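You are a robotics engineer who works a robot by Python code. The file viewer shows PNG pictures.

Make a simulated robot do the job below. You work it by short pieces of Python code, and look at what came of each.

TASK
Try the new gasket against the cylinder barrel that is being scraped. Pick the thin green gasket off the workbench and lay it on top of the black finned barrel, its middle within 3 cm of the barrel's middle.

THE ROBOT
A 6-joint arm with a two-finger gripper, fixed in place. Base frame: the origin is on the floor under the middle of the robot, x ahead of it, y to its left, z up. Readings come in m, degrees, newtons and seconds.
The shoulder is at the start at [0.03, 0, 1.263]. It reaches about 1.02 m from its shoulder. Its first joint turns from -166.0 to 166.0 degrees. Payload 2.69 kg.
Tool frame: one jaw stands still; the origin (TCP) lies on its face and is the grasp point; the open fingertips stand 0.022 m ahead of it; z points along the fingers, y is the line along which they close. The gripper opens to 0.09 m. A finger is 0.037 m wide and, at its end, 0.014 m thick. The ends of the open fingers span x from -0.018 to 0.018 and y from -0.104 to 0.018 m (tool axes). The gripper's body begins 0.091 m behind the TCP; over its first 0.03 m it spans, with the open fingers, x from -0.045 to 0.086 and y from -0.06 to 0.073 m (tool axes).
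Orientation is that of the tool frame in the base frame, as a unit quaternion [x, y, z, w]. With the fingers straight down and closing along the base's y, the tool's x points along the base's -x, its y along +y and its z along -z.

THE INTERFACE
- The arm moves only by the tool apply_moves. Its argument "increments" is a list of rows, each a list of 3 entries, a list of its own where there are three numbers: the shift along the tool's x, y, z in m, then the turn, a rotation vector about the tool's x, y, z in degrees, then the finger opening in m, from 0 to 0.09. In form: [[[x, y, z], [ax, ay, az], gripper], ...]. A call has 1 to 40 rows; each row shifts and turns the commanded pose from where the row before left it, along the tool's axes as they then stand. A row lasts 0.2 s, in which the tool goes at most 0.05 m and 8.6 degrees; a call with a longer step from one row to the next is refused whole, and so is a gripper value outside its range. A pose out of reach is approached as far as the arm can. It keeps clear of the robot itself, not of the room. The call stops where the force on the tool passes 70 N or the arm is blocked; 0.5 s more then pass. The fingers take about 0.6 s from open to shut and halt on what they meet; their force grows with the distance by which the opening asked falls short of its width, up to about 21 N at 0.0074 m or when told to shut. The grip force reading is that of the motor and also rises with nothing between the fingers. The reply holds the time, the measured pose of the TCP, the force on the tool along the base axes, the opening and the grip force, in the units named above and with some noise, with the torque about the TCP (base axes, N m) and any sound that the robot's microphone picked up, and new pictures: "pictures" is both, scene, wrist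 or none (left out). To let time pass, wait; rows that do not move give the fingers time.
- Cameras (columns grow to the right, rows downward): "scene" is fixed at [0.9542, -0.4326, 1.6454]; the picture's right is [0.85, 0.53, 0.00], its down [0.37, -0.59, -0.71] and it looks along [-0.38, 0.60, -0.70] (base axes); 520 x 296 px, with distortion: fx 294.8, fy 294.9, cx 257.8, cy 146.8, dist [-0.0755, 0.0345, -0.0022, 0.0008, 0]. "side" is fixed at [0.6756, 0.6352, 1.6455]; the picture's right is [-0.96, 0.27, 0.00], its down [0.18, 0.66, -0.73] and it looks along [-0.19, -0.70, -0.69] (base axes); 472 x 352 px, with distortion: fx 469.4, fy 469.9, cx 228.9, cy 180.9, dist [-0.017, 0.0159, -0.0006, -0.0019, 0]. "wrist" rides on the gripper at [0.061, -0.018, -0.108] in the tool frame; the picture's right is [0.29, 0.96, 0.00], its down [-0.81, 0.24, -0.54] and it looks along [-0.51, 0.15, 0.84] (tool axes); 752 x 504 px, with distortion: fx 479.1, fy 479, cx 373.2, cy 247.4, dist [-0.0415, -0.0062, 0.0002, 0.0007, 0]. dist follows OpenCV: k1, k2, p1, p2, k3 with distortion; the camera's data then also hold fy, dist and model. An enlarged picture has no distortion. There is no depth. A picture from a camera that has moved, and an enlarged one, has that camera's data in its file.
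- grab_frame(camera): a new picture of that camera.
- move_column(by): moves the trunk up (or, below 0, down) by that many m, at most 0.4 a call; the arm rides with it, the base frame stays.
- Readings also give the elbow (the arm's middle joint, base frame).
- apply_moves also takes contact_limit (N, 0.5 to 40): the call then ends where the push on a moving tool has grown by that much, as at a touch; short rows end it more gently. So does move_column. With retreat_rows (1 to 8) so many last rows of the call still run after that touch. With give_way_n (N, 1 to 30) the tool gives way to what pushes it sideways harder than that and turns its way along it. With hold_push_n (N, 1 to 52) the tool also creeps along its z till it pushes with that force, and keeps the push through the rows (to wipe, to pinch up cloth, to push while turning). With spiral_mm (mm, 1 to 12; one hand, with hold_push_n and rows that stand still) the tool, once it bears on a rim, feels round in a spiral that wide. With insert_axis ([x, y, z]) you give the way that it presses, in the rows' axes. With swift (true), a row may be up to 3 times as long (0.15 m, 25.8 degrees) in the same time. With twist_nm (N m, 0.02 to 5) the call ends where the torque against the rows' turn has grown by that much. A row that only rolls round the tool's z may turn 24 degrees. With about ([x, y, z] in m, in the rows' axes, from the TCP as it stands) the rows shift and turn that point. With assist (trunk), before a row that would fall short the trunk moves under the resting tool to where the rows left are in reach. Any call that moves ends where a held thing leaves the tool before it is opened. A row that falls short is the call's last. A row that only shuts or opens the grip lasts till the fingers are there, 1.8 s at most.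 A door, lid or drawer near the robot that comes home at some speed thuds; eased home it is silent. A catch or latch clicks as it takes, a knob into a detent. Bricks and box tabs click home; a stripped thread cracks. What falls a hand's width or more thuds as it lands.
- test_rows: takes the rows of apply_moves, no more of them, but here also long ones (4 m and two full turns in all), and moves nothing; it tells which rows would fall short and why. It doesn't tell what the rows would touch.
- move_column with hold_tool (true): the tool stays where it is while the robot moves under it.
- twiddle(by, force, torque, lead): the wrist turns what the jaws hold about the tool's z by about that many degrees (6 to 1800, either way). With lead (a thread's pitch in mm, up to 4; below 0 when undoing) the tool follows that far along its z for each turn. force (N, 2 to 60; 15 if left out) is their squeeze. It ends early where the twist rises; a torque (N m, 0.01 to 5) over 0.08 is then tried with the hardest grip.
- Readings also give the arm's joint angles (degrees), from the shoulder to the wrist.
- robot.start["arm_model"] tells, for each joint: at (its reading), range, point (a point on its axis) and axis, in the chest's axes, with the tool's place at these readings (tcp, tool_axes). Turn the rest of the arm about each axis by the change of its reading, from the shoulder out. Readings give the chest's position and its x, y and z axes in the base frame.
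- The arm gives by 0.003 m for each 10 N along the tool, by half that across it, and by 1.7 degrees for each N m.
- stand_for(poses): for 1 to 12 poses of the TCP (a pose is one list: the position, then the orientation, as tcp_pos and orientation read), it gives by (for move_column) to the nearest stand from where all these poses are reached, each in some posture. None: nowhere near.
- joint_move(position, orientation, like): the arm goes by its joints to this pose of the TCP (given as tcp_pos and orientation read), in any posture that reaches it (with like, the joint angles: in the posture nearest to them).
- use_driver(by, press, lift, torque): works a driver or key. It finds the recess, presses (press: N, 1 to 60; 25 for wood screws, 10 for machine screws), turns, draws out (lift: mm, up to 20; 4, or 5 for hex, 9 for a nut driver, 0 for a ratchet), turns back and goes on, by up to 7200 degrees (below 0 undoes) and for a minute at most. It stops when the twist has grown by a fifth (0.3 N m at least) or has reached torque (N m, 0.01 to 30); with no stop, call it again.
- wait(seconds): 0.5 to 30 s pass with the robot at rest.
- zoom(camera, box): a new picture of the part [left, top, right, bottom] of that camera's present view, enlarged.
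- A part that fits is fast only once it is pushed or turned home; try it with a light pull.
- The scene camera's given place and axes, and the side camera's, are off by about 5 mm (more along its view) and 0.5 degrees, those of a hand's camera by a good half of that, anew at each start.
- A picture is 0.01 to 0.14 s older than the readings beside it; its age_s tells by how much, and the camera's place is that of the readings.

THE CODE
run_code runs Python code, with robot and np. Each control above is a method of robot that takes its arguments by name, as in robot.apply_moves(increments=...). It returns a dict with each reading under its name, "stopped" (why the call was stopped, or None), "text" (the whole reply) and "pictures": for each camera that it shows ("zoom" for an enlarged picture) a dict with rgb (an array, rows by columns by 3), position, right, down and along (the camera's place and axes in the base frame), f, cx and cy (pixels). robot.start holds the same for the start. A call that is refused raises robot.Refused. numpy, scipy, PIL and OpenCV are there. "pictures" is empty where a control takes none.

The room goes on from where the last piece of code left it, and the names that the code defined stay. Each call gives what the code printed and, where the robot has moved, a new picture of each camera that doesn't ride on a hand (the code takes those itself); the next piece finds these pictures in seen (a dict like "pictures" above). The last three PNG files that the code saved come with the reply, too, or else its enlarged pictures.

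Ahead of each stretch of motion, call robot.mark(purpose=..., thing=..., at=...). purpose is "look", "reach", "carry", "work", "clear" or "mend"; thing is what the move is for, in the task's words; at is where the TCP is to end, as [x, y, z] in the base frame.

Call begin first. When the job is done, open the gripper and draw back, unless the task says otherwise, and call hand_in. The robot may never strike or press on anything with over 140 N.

Request:
begin()

```text
The code runs in /workdir/runs/start0.
t: 0.0
tcp_pos: [0.3218, 0.2579, 1.2305]
orientation: [0.0, 1.0, -0.001, -0.001]
contact_force: [-0.4, 0.1, 0.7]
moment: [-0.02, 0.0, 0.0]
gripper_width: 0.0901
grip_force: 0.1
joint angles: [-41.6, 3.7, 0.0, 123.7, 0.0, 52.5, 41.6]
elbow: [0.0797, 0.0428, 1.6632]
trunk travel left (down, up): [-0.332, 0.208]
chest position: [0.0009, 0.0016, 1.2622]
chest axes: [[1.0, 0.0, -0.0015], [0.0, 1.0, -0.001], [0.0015, 0.001, 1.0]]
at 0 s; pictures: scene, side
```

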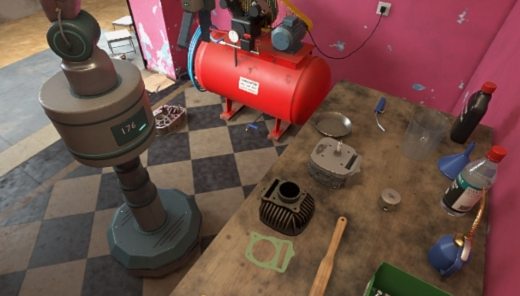

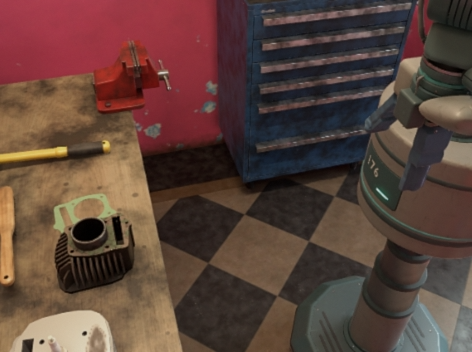

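```python
from PIL import Image
print(robot.start.keys())
print(robot.start['arm_model'])
for k,v in robot.start['pictures'].items():
    print(k,{a:b for a,b in v.items() if a!='rgb'})
z1=robot.zoom(camera='scene',box=[230,165,330,280])['pictures']['zoom']
z2=robot.zoom(camera='side',box=[35,180,165,305])['pictures']['zoom']
w=robot.grab_frame(camera='wrist')['pictures']['wrist']
for n,p in (('z1',z1),('z2',z2),('w0',w)):
    Image.fromarray(p['rgb']).save(n+'.png'); print(n,p['rgb'].shape,{a:b for a,b in p.items() if a!='rgb'})
```

```text
dict_keys(['stopped', 'text', 't', 'tcp_pos', 'orientation', 'contact_force', 'moment', 'gripper_width', 'grip_force', 'joint angles', 'elbow', 'trunk travel left (down, up)', 'chest position', 'chest axes', 'pictures', 'arm_model'])
{'at': [-41.62, 3.71, 0.0, 123.73, -0.03, 52.55, 41.64], 'range': [[-164.0, 164.0], [-84.0, 118.0], [0.0, 0.0], [2.0, 147.0], [-164.0, 164.0], [-115.0, 115.0], [-172.0, 172.0]], 'point': [[0.0283, -0.0011, -0.1724], [0.028, -0.0013, 0.0007], [0.0338, 0.0039, 0.1222], [0.0766, 0.042, 0.403], [0.1657, 0.1212, 0.3618], [0.3171, 0.2556, 0.2074], [0.3172, 0.2556, 0.1374]], 'axis': [[0.0015, 0.001, -1.0], [-0.6641, 0.7476, -0.0003], [0.0, 0.0, 0.0], [-0.6641, 0.7476, -0.0003], [0.5945, 0.5279, -0.6065], [-0.6644, 0.7474, -0.0007], [0.002, 0.0008, -1.0]], 'slides': [False, False, False, False, False, False, False], 'tcp': [0.3175, 0.2558, -0.0306], 'tool_axes': [[-1.0, 0.0, -0.002], [0.0, 1.0, 0.0008], [0.002, 0.0008, -1.0]]}
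scene {'position': array([ 0.9542, -0.4326,  1.6454]), 'right': array([0.8462, 0.5329, 0.    ]), 'down': array([ 0.3747, -0.595 , -0.711 ]), 'along': array([-0.3789,  0.6017, -0.7032]), 'f': 294.8, 'cx': 257.8, 'cy': 146.8, 'fy': 294.9, 'dist': array([-0.0755,  0.0345, -0.0022,  0.0008,  0.    ]), 'model': 'radial', 'age_s': 0.073}
wrist {'position': array([0.2603, 0.2405, 1.338 ]), 'right': array([-2.898e-01,  9.571e-01,  4.000e-04]), 'down': array([0.8085, 0.2445, 0.5353]), 'along': array([ 0.5122,  0.1554, -0.8447]), 'f': 479.1, 'cx': 373.2, 'cy': 247.4, 'fy': 479.0, 'dist': array([-0.0415, -0.0062,  0.0002,  0.0007,  0.    ]), 'model': 'radial', 'age_s': 0.081}
side {'position': array([0.6756, 0.6352, 1.6455]), 'right': array([-0.9642,  0.265 ,  0.    ]), 'down': array([ 0.1817,  0.6612, -0.7279]), 'along': array([-0.1929, -0.7018, -0.6857]), 'f': 469.4, 'cx': 228.9, 'cy': 180.9, 'fy': 469.9, 'dist': array([-0.017 ,  0.0159, -0.0006, -0.0019,  0.    ]), 'model': 'radial', 'age_s': 0.08}
z1 (295, 520, 3) {'position': array([ 0.9542, -0.4326,  1.6454]), 'right': array([0.8462, 0.5329, 0.    ]), 'down': array([ 0.3747, -0.595 , -0.711 ]), 'along': array([-0.3789,  0.6017, -0.7032]), 'f': 738.4, 'cx': 203.2, 'cy': -45.7, 'age_s': 0.073}
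z2 (351, 472, 3) {'position': array([0.6756, 0.6352, 1.6455]), 'right': array([-0.9642,  0.265 ,  0.    ]), 'down': array([ 0.1817,  0.6612, -0.7279]), 'along': array([-0.1929, -0.7018, -0.6857]), 'f': 1315.0, 'cx': 597.2, 'cy': 2.5, 'age_s': 0.08}
w0 (504, 752, 3) {'position': array([0.2603, 0.2405, 1.338 ]), 'right': array([-2.898e-01,  9.571e-01,  4.000e-04]), 'down': array([0.8085, 0.2445, 0.5353]), 'along': array([ 0.5122,  0.1554, -0.8447]), 'f': 479.1, 'cx': 373.2, 'cy': 247.4, 'fy': 479.0, 'dist': array([-0.0415, -0.0062,  0.0002,  0.0007,  0.    ]), 'model': 'radial', 'age_s': 0.081}
at 0 s; pictures: z1.png, z2.png, w0.png
```

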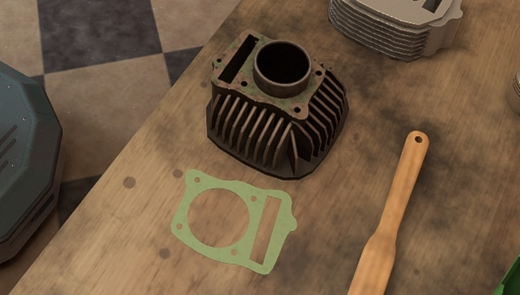

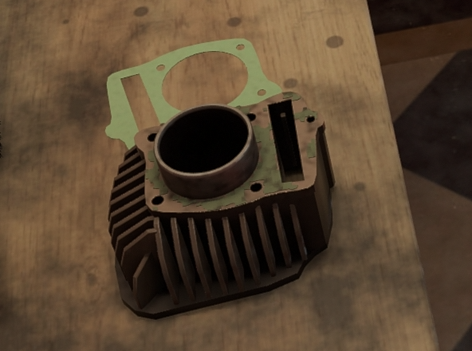

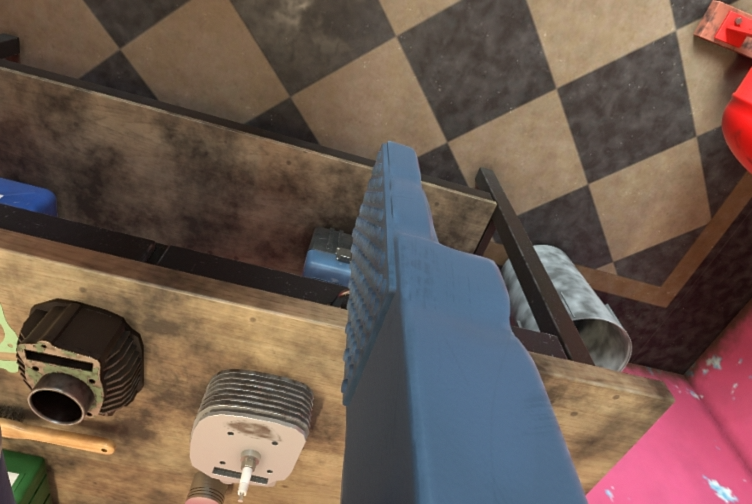

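```python
import cv2
def up(p,n,s=2):
    im=cv2.resize(p['rgb'],None,fx=s,fy=s,interpolation=cv2.INTER_CUBIC); Image.fromarray(im).save(n)
za=robot.zoom(camera='scene',box=[228,226,314,275])['pictures']['zoom']
zb=robot.zoom(camera='side',box=[45,188,131,252])['pictures']['zoom']
zc=robot.zoom(camera='scene',box=[235,173,340,238])['pictures']['zoom']
for n,p in (('za',za),('zb',zb),('zc',zc)):
    up(p,n+'.png'); print(n,p['rgb'].shape,{a:b for a,b in p.items() if a in('f','cx','cy')})
```

```text
za (295, 520, 3) {'f': 1712.1, 'cx': 182.1, 'cy': -463.0}
zb (351, 472, 3) {'f': 2570.3, 'cx': 1007.6, 'cy': -38.8}
zc (295, 520, 3) {'f': 1313.6, 'cx': 125.6, 'cy': -117.3}
at 0 s; pictures: za.png, zb.png, zc.png
```

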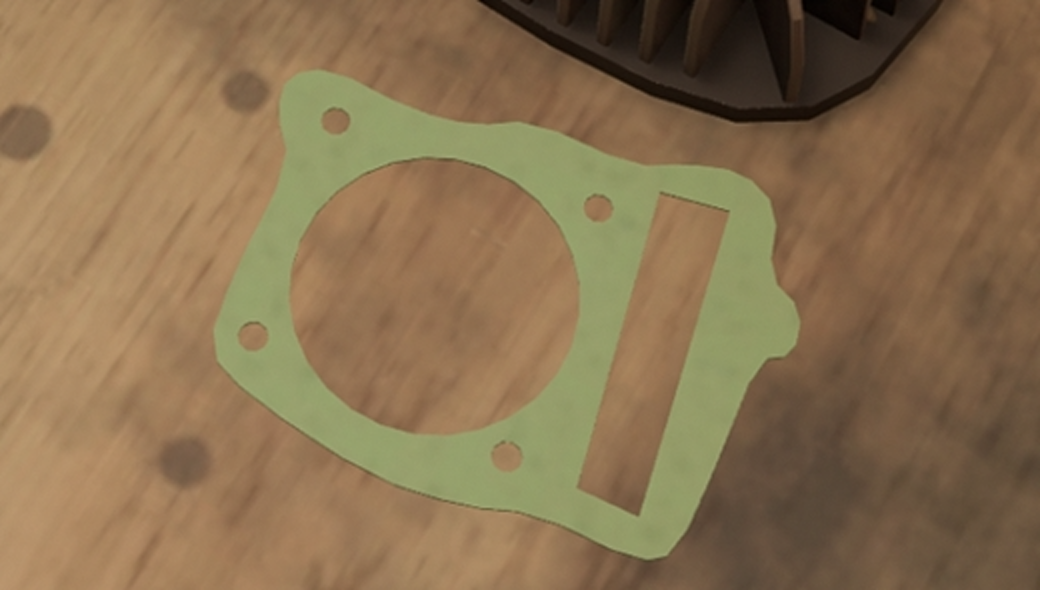

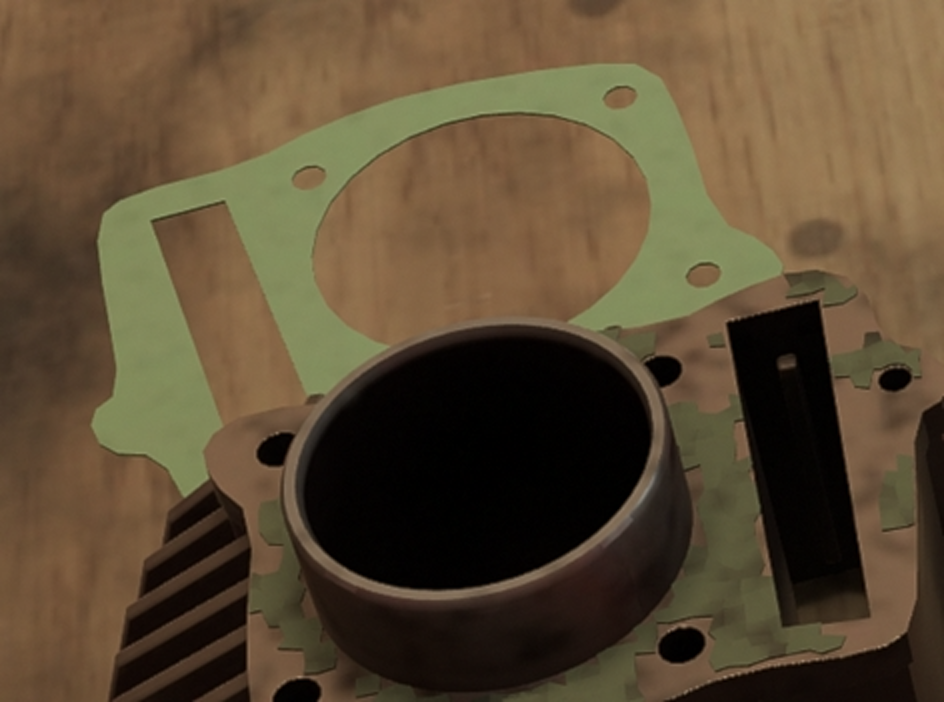

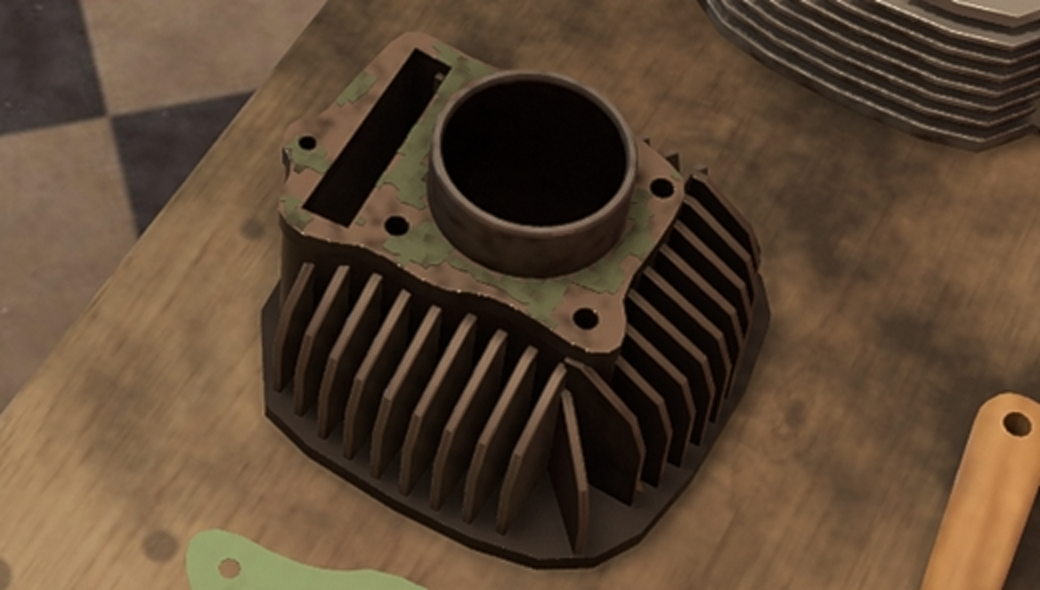

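```python
def ray(p,u,v,s=1):
    u=(u+.5)/s-.5; v=(v+.5)/s-.5
    if 'dist' in p:
        K=np.array([[p['f'],0,p['cx']],[0,p['fy'],p['cy']],[0,0,1]])
        x,y=cv2.undistortPoints(np.array([[[u,v]]],float),K,np.array(p['dist']))[0,0]
    else: x=(u-p['cx'])/p['f']; y=(v-p['cy'])/p['f']
    d=p['along']+x*p['right']+y*p['down']; return np.array(p['position']),d/np.linalg.norm(d)
def tri(*rs):
    A=np.zeros((3,3));b=np.zeros(3)
    for o,d in rs:
        M=np.eye(3)-np.outer(d,d);A+=M;b+=M@o
    X=np.linalg.solve(A,b); return X,[float(np.linalg.norm(np.cross(X-o,d))) for o,d in rs]
def onz(r,z):
    o,d=r; return o+d*(z-o[2])/d[2]
def proj(p,X):
    X=np.atleast_2d(X)-p['position']; x=X@p['right']/(X@p['along']); y=X@p['down']/(X@p['along'])
    if 'dist' in p:
        k1,k2,p1,p2,k3=p['dist']; r2=x*x+y*y; g=1+k1*r2+k2*r2*r2
        x,y=x*g+2*p1*x*y+p2*(r2+2*x*x),y*g+p1*(r2+2*y*y)+2*p2*x*y
    return np.c_[x*p['f']+p['cx'],y*p.get('fy',p['f'])+p['cy']]
np.set_printoptions(precision=4,suppress=True)
for n,a,b in (('h1',(336,120),(703,274)),('h2',(253,336),(620,97)),('h3',(507,456),(309,177)),('s1',(579,488),(226,201)),('s2',(639,516),(151,221)),('knot',(244,91),(816,238)),('ear',(799,325),(93,425))):
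    print(n,tri(ray(za,*a,2),ray(zb,*b,2)))
for n,a,b in (('b small',(307,143),(895,378)),('b1',(397,225),(661,371)),('b2',(586,318),(278,449)),('b3',(662,187),(297,692)),('sl1',(303,207),(820,301)),('sl2',(349,227),(727,322)),('sl3',(416,48),(871,617)),('sl4',(452,67),(783,625)),('spig',(534,152),(476,459))):
    print(n,tri(ray(zc,*a,2),ray(zb,*b,2)))
zd=robot.zoom(camera='side',box=[45,205,145,300])['pictures']['zoom']; up(zd,'zd.png')
ze=robot.zoom(camera='wrist',box=[0,285,200,435])['pictures']['zoom']; up(ze,'ze.png',1.5)
```

```text
h1 (array([ 0.7387, -0.097 ,  0.9035]), [0.003425402828527425, 0.0034254028285274894])
h2 (array([ 0.751 , -0.1512,  0.9033]), [0.003220980904902754, 0.003220980904902862])
h3 (array([ 0.8128, -0.1443,  0.9034]), [0.0029875811265836416, 0.0029875811265834998])
s1 (array([ 0.8293, -0.142 ,  0.9032]), [0.0026882837381489045, 0.0026882837381486855])
s2 (array([ 0.8435, -0.1403,  0.9032]), [0.0029287615959026334, 0.00292876159590269])
knot (array([ 0.7162, -0.1019,  0.9027]), [0.0036374856898301476, 0.003637485689830609])
ear (array([ 0.8538, -0.0849,  0.9063]), [0.0031041492689366955, 0.003104149268936766])
b small (array([0.7021, 0.007 , 0.975 ]), [0.0036134163691421742, 0.0036134163691421586])
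b1 (array([ 0.7415, -0.005 ,  0.9751]), [0.003248965266684959, 0.003248965266685086])
b2 (array([ 0.8061, -0.0039,  0.9752]), [0.0033042069775522935, 0.0033042069775523343])
b3 (array([0.8044, 0.0514, 0.9757]), [0.0033400193215566585, 0.0033400193215565215])
sl1 (array([ 0.7133, -0.0146,  0.9749]), [0.003121497352718904, 0.0031214973527189183])
sl2 (array([ 0.7294, -0.0136,  0.9752]), [0.0032505878894450967, 0.0032505878894449887])
sl3 (array([0.7119, 0.0593, 0.9747]), [0.003520585972664373, 0.0035205859726643073])
sl4 (array([0.7261, 0.058 , 0.9757]), [0.0035520563668601924, 0.0035520563668603204])
spig (array([0.7703, 0.0272, 0.9965]), [0.0032905924403634386, 0.0032905924403636823])
at 0 s; pictures: zd.png, ze.png
```

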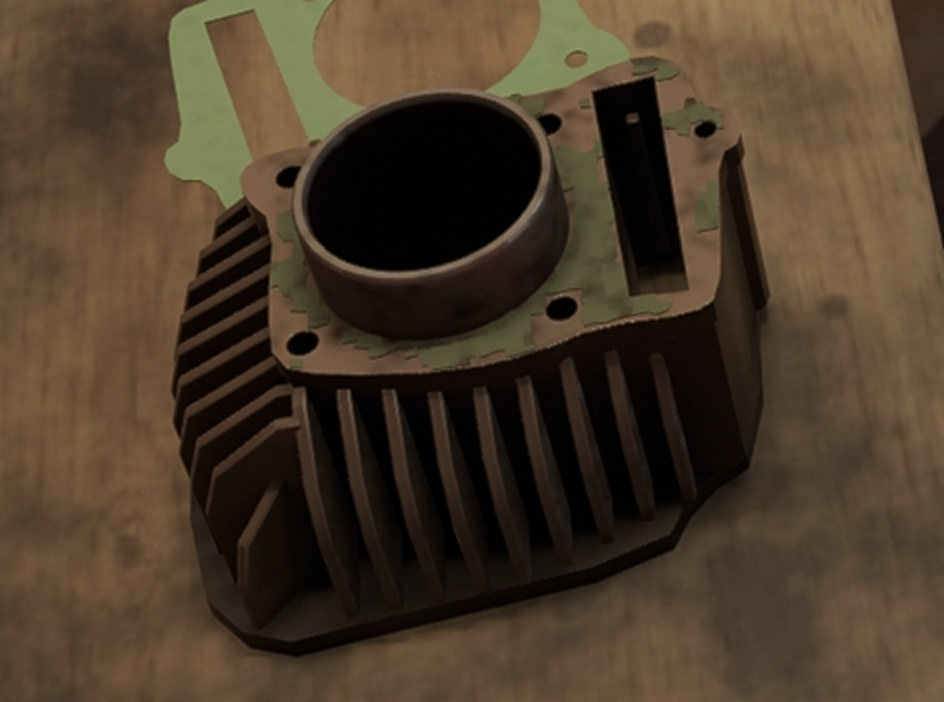

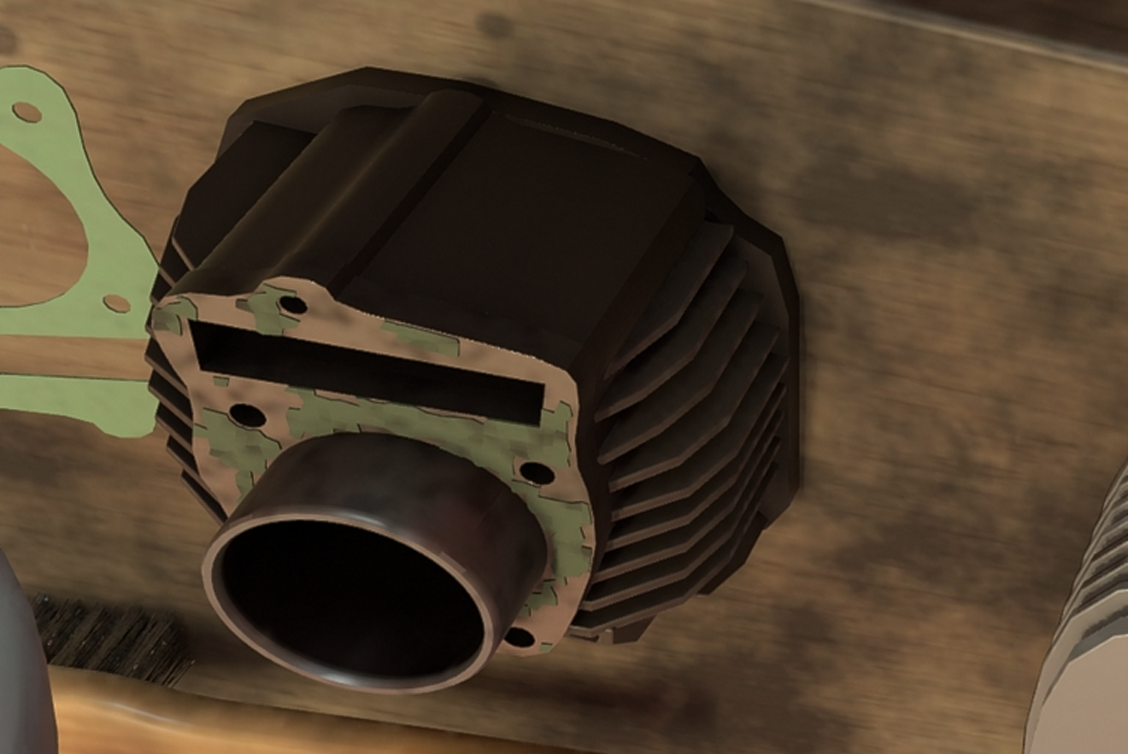

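```python
g1=robot.zoom(camera='side',box=[345,60,472,200])['pictures']['zoom']; 
im=(255*(g1['rgb']/255.)**0.6).astype(np.uint8); Image.fromarray(cv2.resize(im,None,fx=2.5,fy=2.5,interpolation=cv2.INTER_CUBIC)).save('g1.png')
g2=robot.zoom(camera='scene',box=[150,0,250,70])['pictures']['zoom']; 
im=(255*(g2['rgb']/255.)**0.6).astype(np.uint8); Image.fromarray(cv2.resize(im,None,fx=2,fy=2,interpolation=cv2.INTER_CUBIC)).save('g2.png')
def ortho(p,z,x0,x1,y0,y1,res=0.00025):
    xs=np.arange(x0,x1,res); ys=np.arange(y1,y0,-res)
    XX,YY=np.meshgrid(xs,ys); P=np.c_[XX.ravel(),YY.ravel(),np.full(XX.size,z)]
    uv=proj(p,P).astype(np.float32)
    im=cv2.remap(p['rgb'],uv[:,0].reshape(XX.shape),uv[:,1].reshape(XX.shape),cv2.INTER_CUBIC)
    im=np.ascontiguousarray(im)
    for x in np.arange(np.ceil(x0*50)/50,x1,0.02):
        u=int(round((x-x0)/res)); cv2.line(im,(u,0),(u,im.shape[0]),(255,255,255),1); cv2.putText(im,'%.2f'%x,(u+2,12),0,0.4,(255,255,0))
    for y in np.arange(np.ceil(y0*50)/50,y1,0.02):
        v=int(round((y1-y)/res)); cv2.line(im,(0,v),(im.shape[1],v),(255,255,255),1); cv2.putText(im,'%.2f'%y,(2,v-2),0,0.4,(255,255,0))
    return im
Image.fromarray(ortho(z1,0.9033,0.63,0.92,-0.2,-0.02,0.0003)).save('o1.png')
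```

```text
at 0 s; pictures: g1.png, g2.png, o1.png
```

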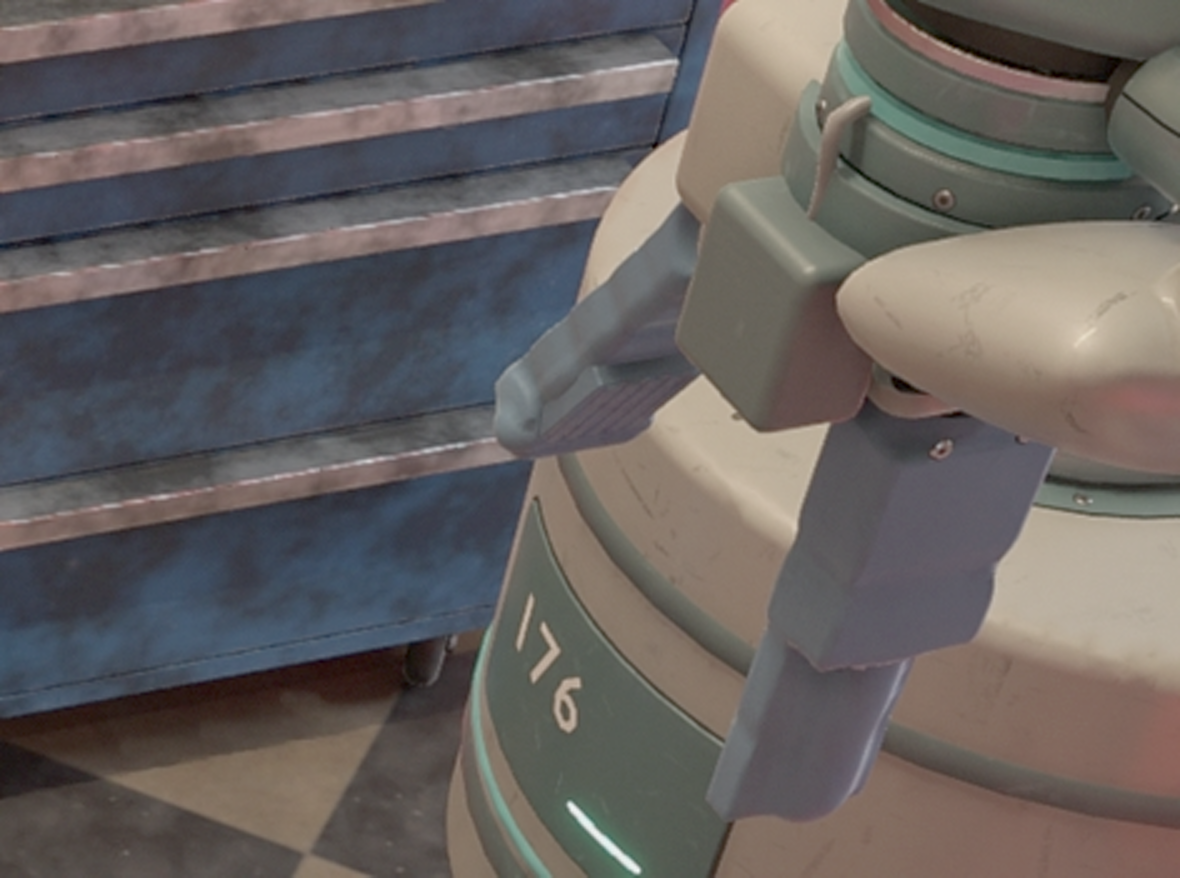

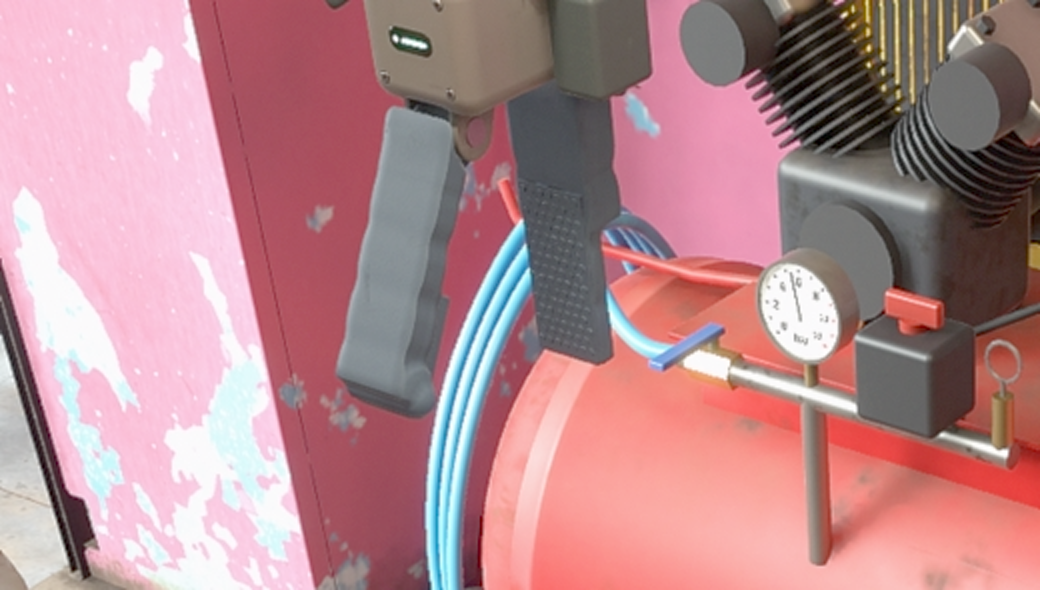

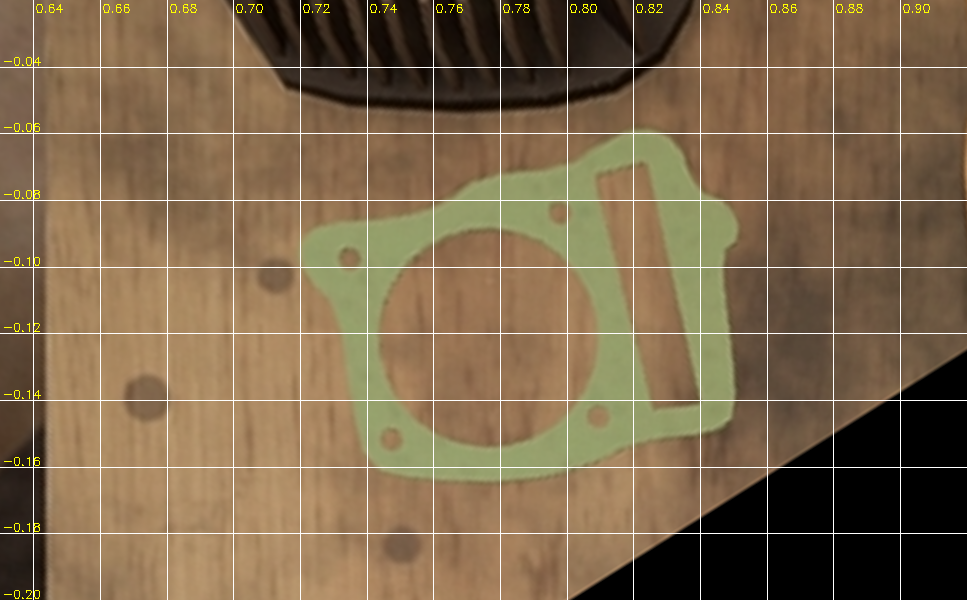

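```python
def sv(p,n,s=2,g=0.7):
    im=(255*(p['rgb']/255.)**g).astype(np.uint8); Image.fromarray(cv2.resize(im,None,fx=s,fy=s,interpolation=cv2.INTER_CUBIC)).save(n)
f1=robot.zoom(camera='wrist',box=[310,125,530,272])['pictures']['zoom']; sv(f1,'f1.png',1.5,1)
f2=robot.zoom(camera='side',box=[355,100,465,198])['pictures']['zoom']; sv(f2,'f2.png',2.5,0.55)
f3=robot.zoom(camera='scene',box=[160,5,240,52])['pictures']['zoom']; sv(f3,'f3.png',2.5,0.55)
from scipy.spatial.transform import Rotation as Rot
T0=np.array(robot.start['tcp_pos']);R0=Rot.from_quat(robot.start['orientation']).as_matrix()
for p,s in ((f1,1.5),(f2,2.5),(f3,2.5)):
    pts=np.array([[-.0185,0,.022],[.0185,0,.022],[-.0185,.014,.022],[.0185,.014,.022],[.0185,0,0],[.0185,.018,0],[.0185,-.09,0]])
    print((proj(p,T0+pts@R0.T)+.5)*s-.5)
```

```text
[[  218.1648   621.8198]
 [  398.5417    76.5555]
 [  430.4101   675.5245]
 [  637.4936   146.5552]
 [  411.3789   237.7839]
 [  764.8367   337.5648]
 [-1651.703   -344.6225]]
[[473.7979 774.8298]
 [691.6816 729.7331]
 [522.3356 838.2585]
 [743.0808 791.7385]
 [732.9161 622.3447]
 [801.8017 702.1894]
 [426.569  267.2609]]
[[833.0197 640.0451]
 [700.2713 598.5741]
 [873.4041 615.3028]
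 [741.2252 574.5434]
 [687.0267 500.5495]
 [740.543  470.3381]
 [400.0701 662.5445]]
at 0 s; pictures: f1.png, f2.png, f3.png
```

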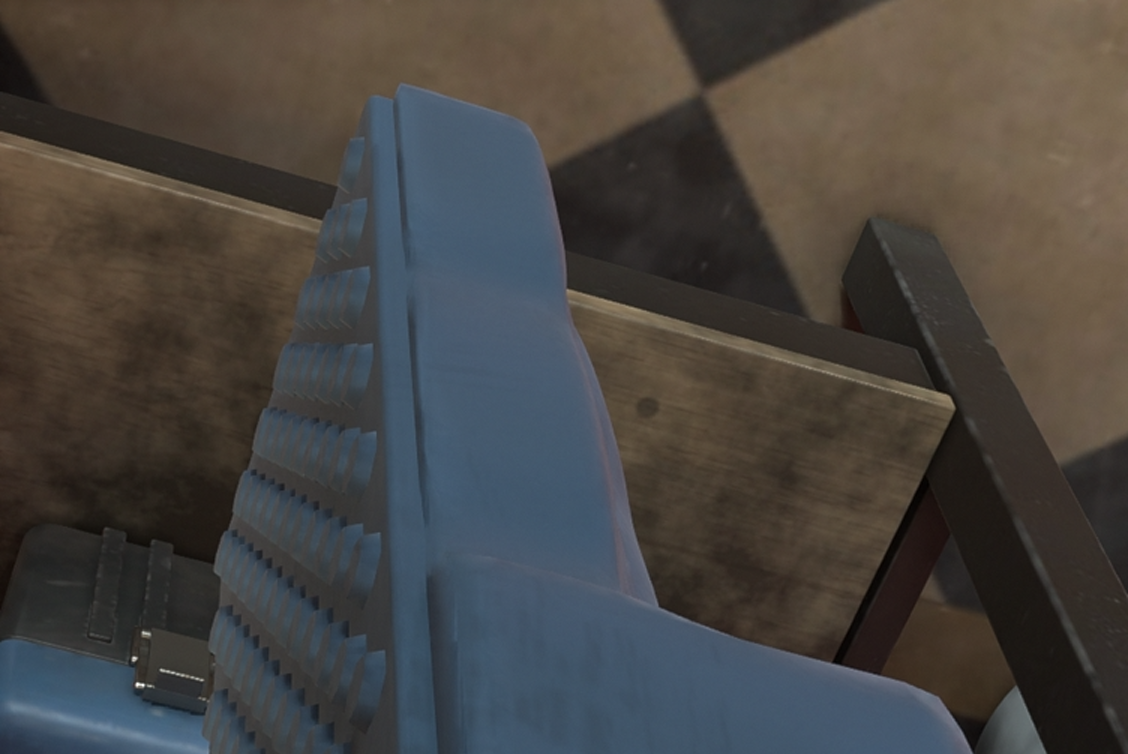

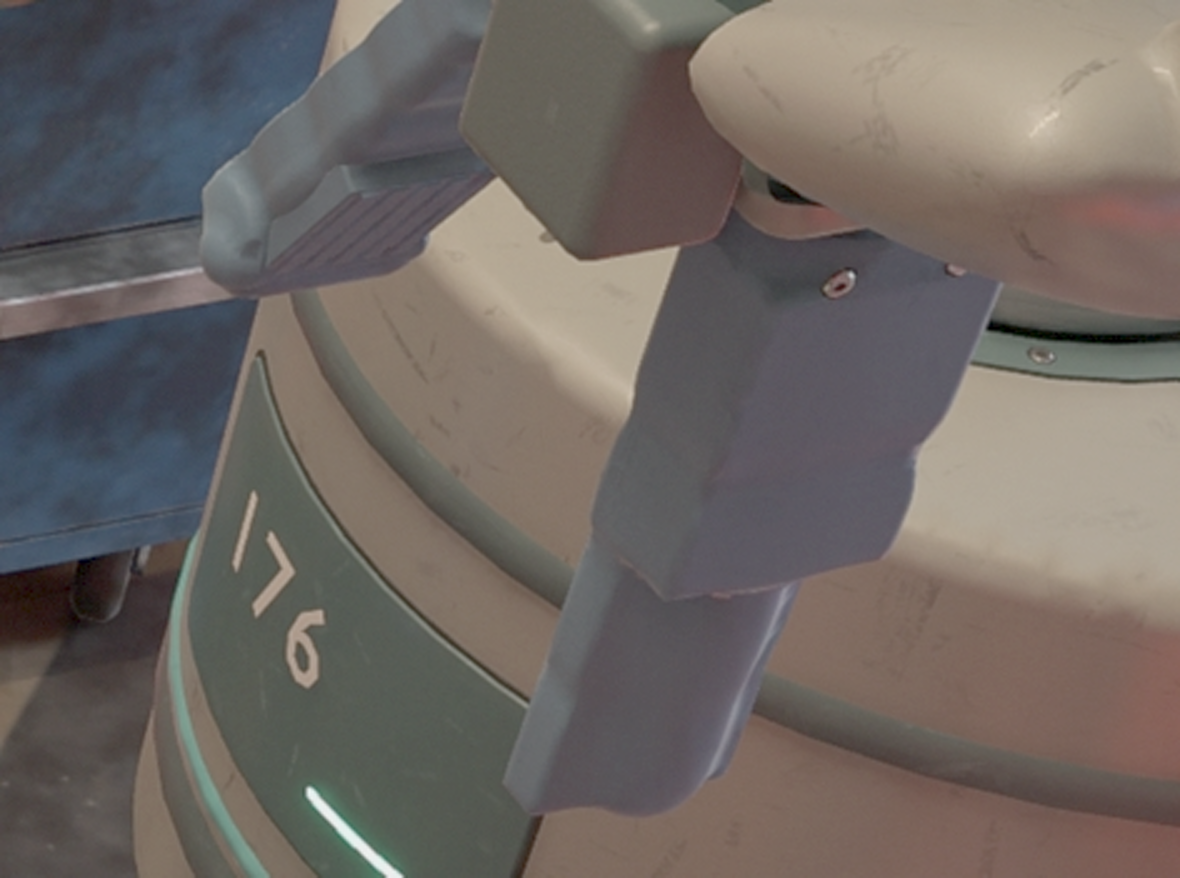

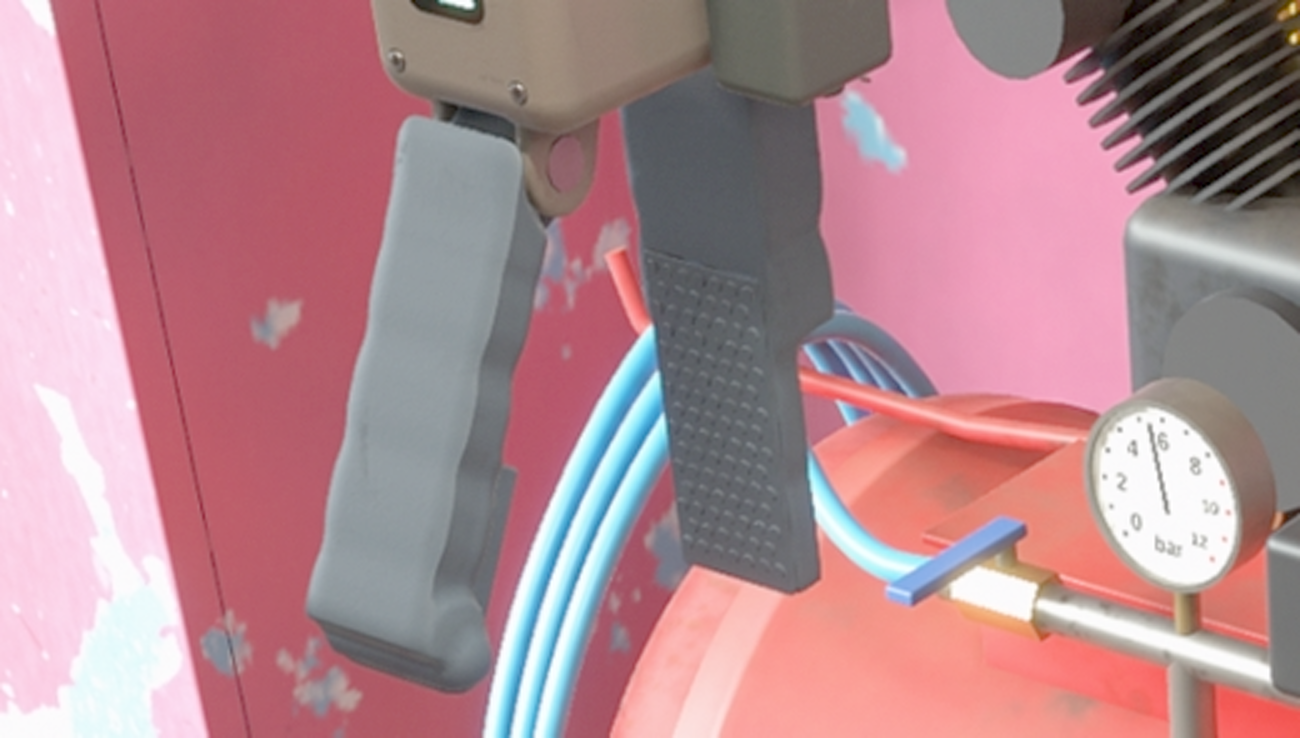

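```python
def ontool(r,T,R,x):
    o,d=r; o=R.T@(o-T); d=R.T@d; return o+d*(x-o[0])/d[0]
off=np.array([24,40])
for n,uv,x in (('pivot',(566,165),-.02),('tipR',(460,692),-.017),('tip in',(490,660),-.017),('pad top',(515,470),-.017),('pad bot',(487,610),-.017),('outer',(425,655),-.017),('fix',(795,593),-.0145),('fixout',(820,578),-.0145)):
    print(n,ontool(ray(f3,*(np.array(uv)+off),2.5),T0,R0,x))
for n,uv,x in (('fix',(505,780),-.0145),('fixout',(530,815),-.0145),('fixstep',(668,598),-.0185),('m1',(240,295),-.017),('m2',(203,265),-.017),('m3',(205,190),-.017),('padbot',(265,268),-.016),('padtop',(355,195),-.016),('bulge',(655,812),0)):
    print(n,ontool(ray(f2,*uv,2.5),T0,R0,x))
def Rtool(psi,tilt=0):
    # psi: yaw from the standard down pose; tilt about tool x (deg)
    return (Rot.from_euler('z',psi,degrees=True)*Rot.from_quat([0,1,0,0])*Rot.from_euler('x',tilt,degrees=True))
for n,P in (('slot',[[0.83,-0.095,0.925]+list(Rtool(102).as_quat())]),('-y',[[0.782,-0.152,0.925]+list(Rtool(10).as_quat()),[0.77,0.06,1.03]+list(Rtool(179).as_quat())]),('-x',[[0.735,-0.13,0.925]+list(Rtool(102).as_quat()),[0.80,0.027,1.02]+list(Rtool(-89).as_quat())])):
    print(n,robot.stand_for(poses=[[float(a) for a in p] for p in P])['text'])
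```

```text
pivot [-0.02   -0.0565 -0.0881]
tipR [-0.017  -0.1043 -0.0006]
tip in [-0.017  -0.0948 -0.0033]
pad top [-0.017  -0.0796 -0.0364]
pad bot [-0.017  -0.0933 -0.0132]
outer [-0.017  -0.1118 -0.0114]
fix [-0.0145  0.0003  0.0216]
fixout [-0.0145  0.0089  0.0216]
fix [-0.0145  0.0022  0.0221]
fixout [-0.0145  0.0096  0.0225]
fixstep [-0.0185  0.0249 -0.035 ]
m1 [-0.017  -0.0878 -0.0032]
m2 [-0.017  -0.0995 -0.0007]
m3 [-0.017  -0.1039 -0.0126]
padbot [-0.016  -0.0846 -0.0107]
padtop [-0.016  -0.0675 -0.0371]
bulge [0.     0.0178 0.0178]
slot by: None
-y by: None
-x by: None
at 0 s; pictures: scene, side
```

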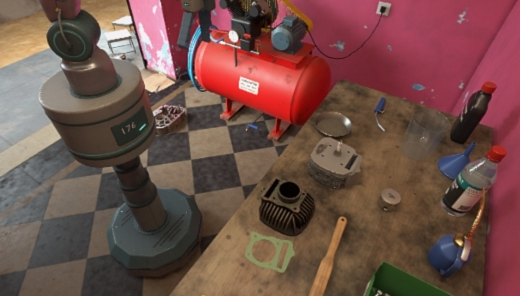

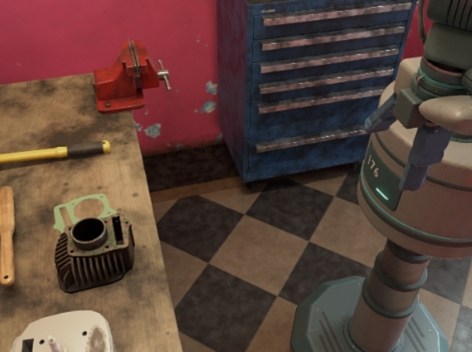

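```python
def Rl(psi,lean,az=0):
    # lean: fingers point outward (toward azimuth az) by lean deg
    ax=np.array([np.sin(np.radians(az)),-np.cos(np.radians(az)),0])
    return Rot.from_rotvec(ax*np.radians(lean))*Rtool(psi)
def sf(*P):
    return robot.stand_for(poses=[[float(a) for a in list(p)+list(R.as_quat())] for p,R in P])['text']
print(Rl(0,10).apply([0,0,1]))
for x in (0.70,0.72,0.74,0.76,0.78,0.80,0.83):
    print(x,[ (l,sf(([x,-0.12,0.925],Rl(102,l)))) for l in (0,5,10,15,20)])
for x in (0.72,0.74,0.76,0.78,0.80,0.83):
    print(x,[ (l,sf(([x,0.03,1.02],Rl(-89,l)))) for l in (0,5,10,15)])
```

```text
[ 0.1736  0.     -0.9848]
0.7 [(0, 'by: -0.1'), (5, 'by: -0.1'), (10, 'by: -0.1'), (15, 'by: 0.0'), (20, 'by: 0.0')]
0.72 [(0, 'by: -0.1'), (5, 'by: -0.1'), (10, 'by: -0.1'), (15, 'by: -0.1'), (20, 'by: 0.0')]
0.74 [(0, 'by: -0.1'), (5, 'by: -0.1'), (10, 'by: -0.1'), (15, 'by: -0.1'), (20, 'by: -0.1')]
0.76 [(0, 'by: -0.1'), (5, 'by: -0.1'), (10, 'by: -0.1'), (15, 'by: -0.1'), (20, 'by: -0.1')]
0.78 [(0, 'by: None'), (5, 'by: -0.1'), (10, 'by: -0.1'), (15, 'by: -0.1'), (20, 'by: -0.1')]
0.8 [(0, 'by: None'), (5, 'by: None'), (10, 'by: -0.1'), (15, 'by: -0.1'), (20, 'by: -0.1')]
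0.83 [(0, 'by: None'), (5, 'by: None'), (10, 'by: None'), (15, 'by: None'), (20, 'by: -0.1')]
0.72 [(0, 'by: 0.0'), (5, 'by: 0.0'), (10, 'by: 0.0'), (15, 'by: 0.0')]
0.74 [(0, 'by: 0.0'), (5, 'by: 0.0'), (10, 'by: 0.0'), (15, 'by: 0.0')]
0.76 [(0, 'by: 0.0'), (5, 'by: 0.0'), (10, 'by: 0.0'), (15, 'by: 0.0')]
0.78 [(0, 'by: None'), (5, 'by: 0.0'), (10, 'by: 0.0'), (15, 'by: 0.0')]
0.8 [(0, 'by: None'), (5, 'by: None'), (10, 'by: 0.0'), (15, 'by: 0.0')]
0.83 [(0, 'by: None'), (5, 'by: None'), (10, 'by: None'), (15, 'by: 0.0')]
at 0 s; pictures: scene, side
```

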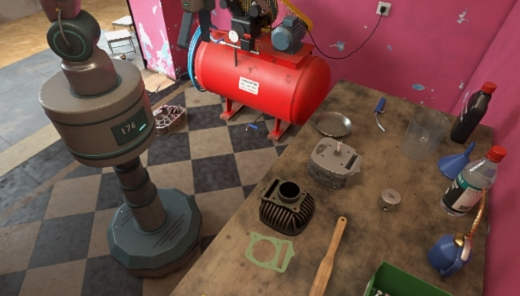

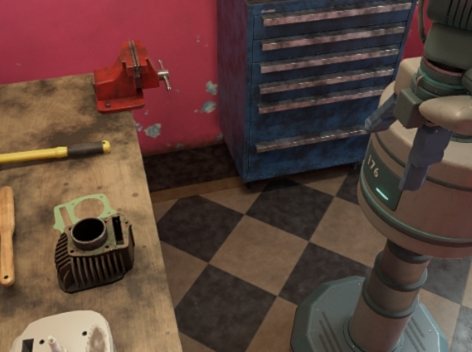

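```python
def gmask(rgb):
    a=rgb.astype(float); return ((a[...,1]-a[...,0])/(a.sum(-1)+10))
def contours(p,z,thr=-0.02,s=3):
    g=cv2.resize(cv2.GaussianBlur(gmask(p['rgb']),(0,0),0.7),None,fx=s,fy=s,interpolation=cv2.INTER_CUBIC)
    cs,h=cv2.findContours((g>thr).astype(np.uint8),cv2.RETR_LIST,cv2.CHAIN_APPROX_NONE)
    cs=sorted(cs,key=lambda c:-cv2.contourArea(c))
    return [np.array([onz(ray(p,u,v,s),z)[:2] for u,v in c[::2,0]]) for c in cs[:12]]
def circ(P):
    A=np.c_[2*P,np.ones(len(P))]; s=np.linalg.lstsq(A,(P**2).sum(1),rcond=None)[0]; r=np.sqrt(s[2]+s[0]**2+s[1]**2)
    return s[:2],r,np.std(np.linalg.norm(P-s[:2],axis=1))
C=contours(za,0.9033)
for c in C: print(len(c),circ(c),c.min(0),c.max(0))
# sleeve outer rim
P=np.array([onz(ray(zb,u,v,2),0.9965)[:2] for u,v in ((282,490),(671,432),(505,318),(445,602),(330,395),(620,345),(620,530),(330,572))]); print('sleeve',circ(P))
P=np.array([onz(ray(zb,u,v,2),0.975)[:2] for u,v in ((692,520),(470,690),(400,681),(600,650),(660,598),(340,642))]); print('sleeve base',circ(P))
P=np.array([onz(ray(zc,u,v,2),0.9965)[:2] for u,v in ((431,150),(637,158),(530,70),(535,237))]); print('sleeve',circ(P))
cur=dict(p=np.array(robot.start['tcp_pos']),R=Rot.from_quat(robot.start['orientation']))
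def rows_from(poses,g,p0=None,R0=None):
    p=cur['p'] if p0 is None else p0; R=cur['R'] if R0 is None else R0; rows=[]
    for i,(q,S) in enumerate(poses):
        gi=g[i] if hasattr(g,'__len__') else g
        rows.append([[float(a) for a in R.inv().apply(np.array(q)-p)],[float(a) for a in (R.inv()*S).as_rotvec(degrees=True)],float(gi)]); p=np.array(q);R=S
    return rows
print(robot.test_rows(increments=rows_from([([0.75,-0.127,1.0],Rl(-78,0)),([0.75,-0.127,0.925],Rl(-78,0)),([0.74,-0.1,1.06],Rl(0,0)),([0.797,0.027,1.06],Rl(91,10)),([0.797,0.027,1.02],Rl(91,10)),([0.797,0.027,1.02],Rl(91,5)),([0.797,0.027,1.02],Rl(91,0))],0.03))['text'])
```

```text
1192 (array([ 0.7903, -0.114 ]), np.float64(0.057607571592629095), np.float64(0.00814059638543732)) [ 0.72   -0.1643] [ 0.8515 -0.0592]
609 (array([ 0.7768, -0.1214]), np.float64(0.033056108527206654), np.float64(0.00010574771169501637)) [ 0.7436 -0.1545] [ 0.81   -0.0884]
548 (array([ 0.8254, -0.1059]), np.float64(0.0258688233527566), np.float64(0.010414590249041601)) [ 0.8083 -0.143 ] [ 0.8405 -0.0683]
68 (array([ 0.8098, -0.1451]), np.float64(0.0034894288617165307), np.float64(5.334379402679163e-05)) [ 0.8063 -0.1486] [ 0.8133 -0.1416]
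66 (array([ 0.7478, -0.1519]), np.float64(0.0035192233616458462), np.float64(4.799946343135292e-05)) [ 0.7442 -0.1554] [ 0.7513 -0.1484]
63 (array([ 0.7983, -0.084 ]), np.float64(0.0035393044059103813), np.float64(5.0847824866851116e-05)) [ 0.7947 -0.0875] [ 0.8019 -0.0804]
61 (array([ 0.7352, -0.0978]), np.float64(0.0035176407675843622), np.float64(5.285458401793912e-05)) [ 0.7317 -0.1014] [ 0.7388 -0.0943]
sleeve (array([0.7731, 0.0278]), np.float64(0.031100987720310433), np.float64(0.00024146730703163624))
sleeve base (array([0.7732, 0.0284]), np.float64(0.03111874220556118), np.float64(0.00013473154127472073))
sleeve (array([0.7669, 0.0268]), np.float64(0.03153447449168883), np.float64(0.00011859035714139032))
every row is in reach
at 0 s; pictures: scene, side
```

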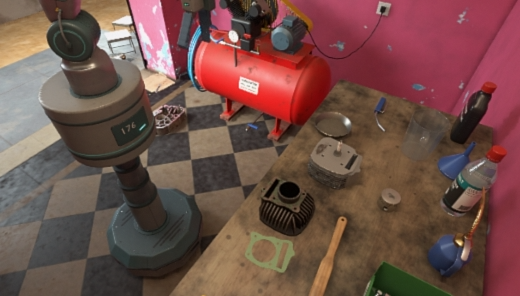

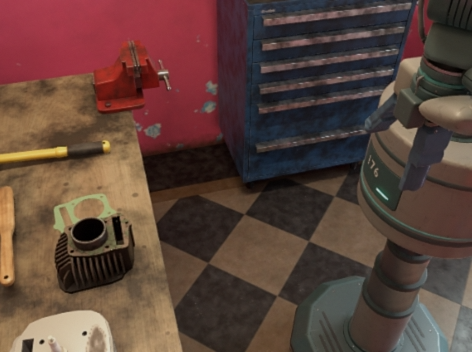

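```python
for x in (0.78,0.79,0.80,0.81,0.83):
    print(x,robot.test_rows(increments=rows_from([([0.75,-0.127,1.0],Rl(-78,0)),([x,-0.11,0.925],Rl(-78,0))],0.03))['text'])
    print(x,robot.test_rows(increments=rows_from([([0.75,0.03,1.1],Rl(91,0)),([x,0.03,1.02],Rl(91,0))],0.03))['text'])
O=C[0]; c0=circ(C[1])[0]
sel=O[(O[:,0]<0.745)]
sel=sel[np.argsort(sel[:,1])]
print(sel[::8])
e=O[(O[:,0]<0.745)&(O[:,1]<-0.116)&(O[:,1]>-0.152)]
k=np.polyfit(e[:,1],e[:,0],1); print(k,np.degrees(np.arctan(-k[0])))
```

```text
0.78 every row is in reach
0.78 every row is in reach
0.79 every row is in reach
0.79 every row is in reach
0.8 every row is in reach
0.8 every row is in reach
0.81 would fall short: row 2 (row 2: the arm is stretched; short by 0.014 m and 0.0 degrees; no clear posture reaches the last pose from here; it does with the tool turned by [6.0, -29.0, 0.0] degrees about the base axes; with assist the robot looks for a place from which the rows are in reach)
0.81 every row is in reach
0.83 would fall short: row 2 (row 2: the arm is stretched; short by 0.038 m and 0.0 degrees; no clear posture reaches the last pose from here; it does with the tool turned by [6.0, -29.0, 0.0] degrees about the base axes; with assist the robot looks for a place from which the rows are in reach)
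0.83 would fall short: row 2 (row 2: the arm is stretched; short by 0.019 m and 0.0 degrees; no clear posture reaches the last pose from here; it does with the tool turned by [1.0, -30.0, 0.0] degrees about the base axes; with assist the robot looks for a place from which the rows are in reach)
[[ 0.7448 -0.161 ]
 [ 0.7429 -0.1593]
 [ 0.7413 -0.1574]
 [ 0.7397 -0.1554]
 [ 0.7389 -0.153 ]
 [ 0.7382 -0.1505]
 [ 0.7376 -0.1479]
 [ 0.7369 -0.1453]
 [ 0.7364 -0.1426]
 [ 0.7359 -0.1399]
 [ 0.7354 -0.1372]
 [ 0.735  -0.1344]
 [ 0.7346 -0.1316]
 [ 0.7342 -0.1288]
 [ 0.7338 -0.126 ]
 [ 0.7335 -0.123 ]
 [ 0.733  -0.1203]
 [ 0.7323 -0.1175]
 [ 0.7313 -0.1151]
 [ 0.7305 -0.1124]
 [ 0.7294 -0.1099]
 [ 0.7274 -0.108 ]
 [ 0.7254 -0.1061]
 [ 0.7236 -0.1039]
 [ 0.7221 -0.1016]
 [ 0.7209 -0.0992]
 [ 0.72   -0.0964]
 [ 0.7208 -0.0933]
 [ 0.7224 -0.0911]
 [ 0.7241 -0.0893]
 [ 0.7264 -0.0883]
 [ 0.729  -0.0875]
 [ 0.7316 -0.0869]
 [ 0.7329 -0.0867]
 [ 0.737  -0.0866]
 [ 0.7402 -0.0864]
 [ 0.7431 -0.0862]]
[-0.1705  0.7123] 9.67747940674277
at 0 s; pictures: scene, side
```

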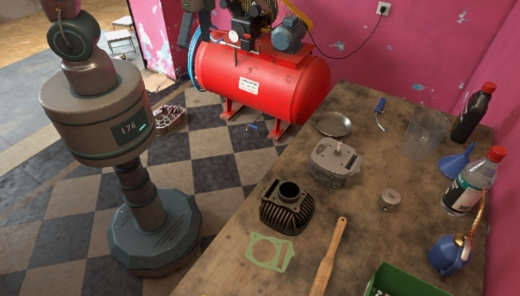

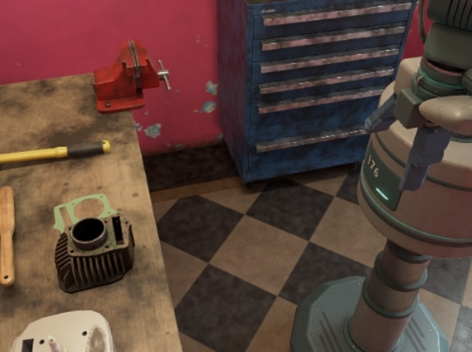

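```python
from scipy.spatial.transform import Slerp
def ease(n):
    t=np.linspace(0,1,n+1); v=np.minimum(1,np.minimum((t[1:]+t[:-1])/2,1-(t[1:]+t[:-1])/2)/0.25); s=np.cumsum(v); return s/s[-1]
def bez(P,s):
    P=[np.array(p,float) for p in P]
    while len(P)>1: P=[a*(1-s)+b*s for a,b in zip(P[:-1],P[1:])]
    return P[0]
def go(poses,g,**kw):
    rows=rows_from(poses,g)
    r=robot.apply_moves(increments=rows,**kw)
    if r['stopped']: cur['p']=np.array(r['tcp_pos']);cur['R']=Rot.from_quat(r['orientation'])
    else: cur['p']=np.array(poses[-1][0]);cur['R']=poses[-1][1]
    print(r['text']); return r
tgt=np.array([0.7555,-0.1255,0.975])
S=ease(20)
poses=[(bez([cur['p'],[0.72,-0.115,1.17],tgt],s),Rtool(-79*min(1,s/0.95))) for s in S]
gs=[0.09+(0.028-0.09)*min(1,(i+1)/14) for i in range(20)]
rows=rows_from(poses,gs); print(max(np.linalg.norm(r[0]) for r in rows),max(np.linalg.norm(r[1]) for r in rows))
if max(np.linalg.norm(r[0]) for r in rows)>0.05:
    S=ease(24); poses=[(bez([cur['p'],[0.72,-0.115,1.17],tgt],s),Rtool(-79*min(1,s/0.95))) for s in S]; gs=[0.09+(0.028-0.09)*min(1,(i+1)/16) for i in range(24)]
    rows=rows_from(poses,gs); print(max(np.linalg.norm(r[0]) for r in rows))
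print(robot.test_rows(increments=rows)['text'])
robot.mark(purpose='reach',thing='thin green gasket',at=[0.7555,-0.1255,0.925])
r=go(poses,gs,pictures='wrist'); r1=r
w1=r['pictures']['wrist']; sv(w1,'w1.png',1.5,1)
```

```text
0.060213748448524805 5.5438596491228225
0.050472524078191874
every row is in reach
Traceback (most recent call last):
  File "code10", line 25, in <module>
    r=go(poses,gs,pictures='wrist'); r1=r
  File "code10", line 11, in go
    r=robot.apply_moves(increments=rows,**kw)
Refused: row 7 steps farther than a row can; nothing moved
at 0 s; pictures: scene, side
```

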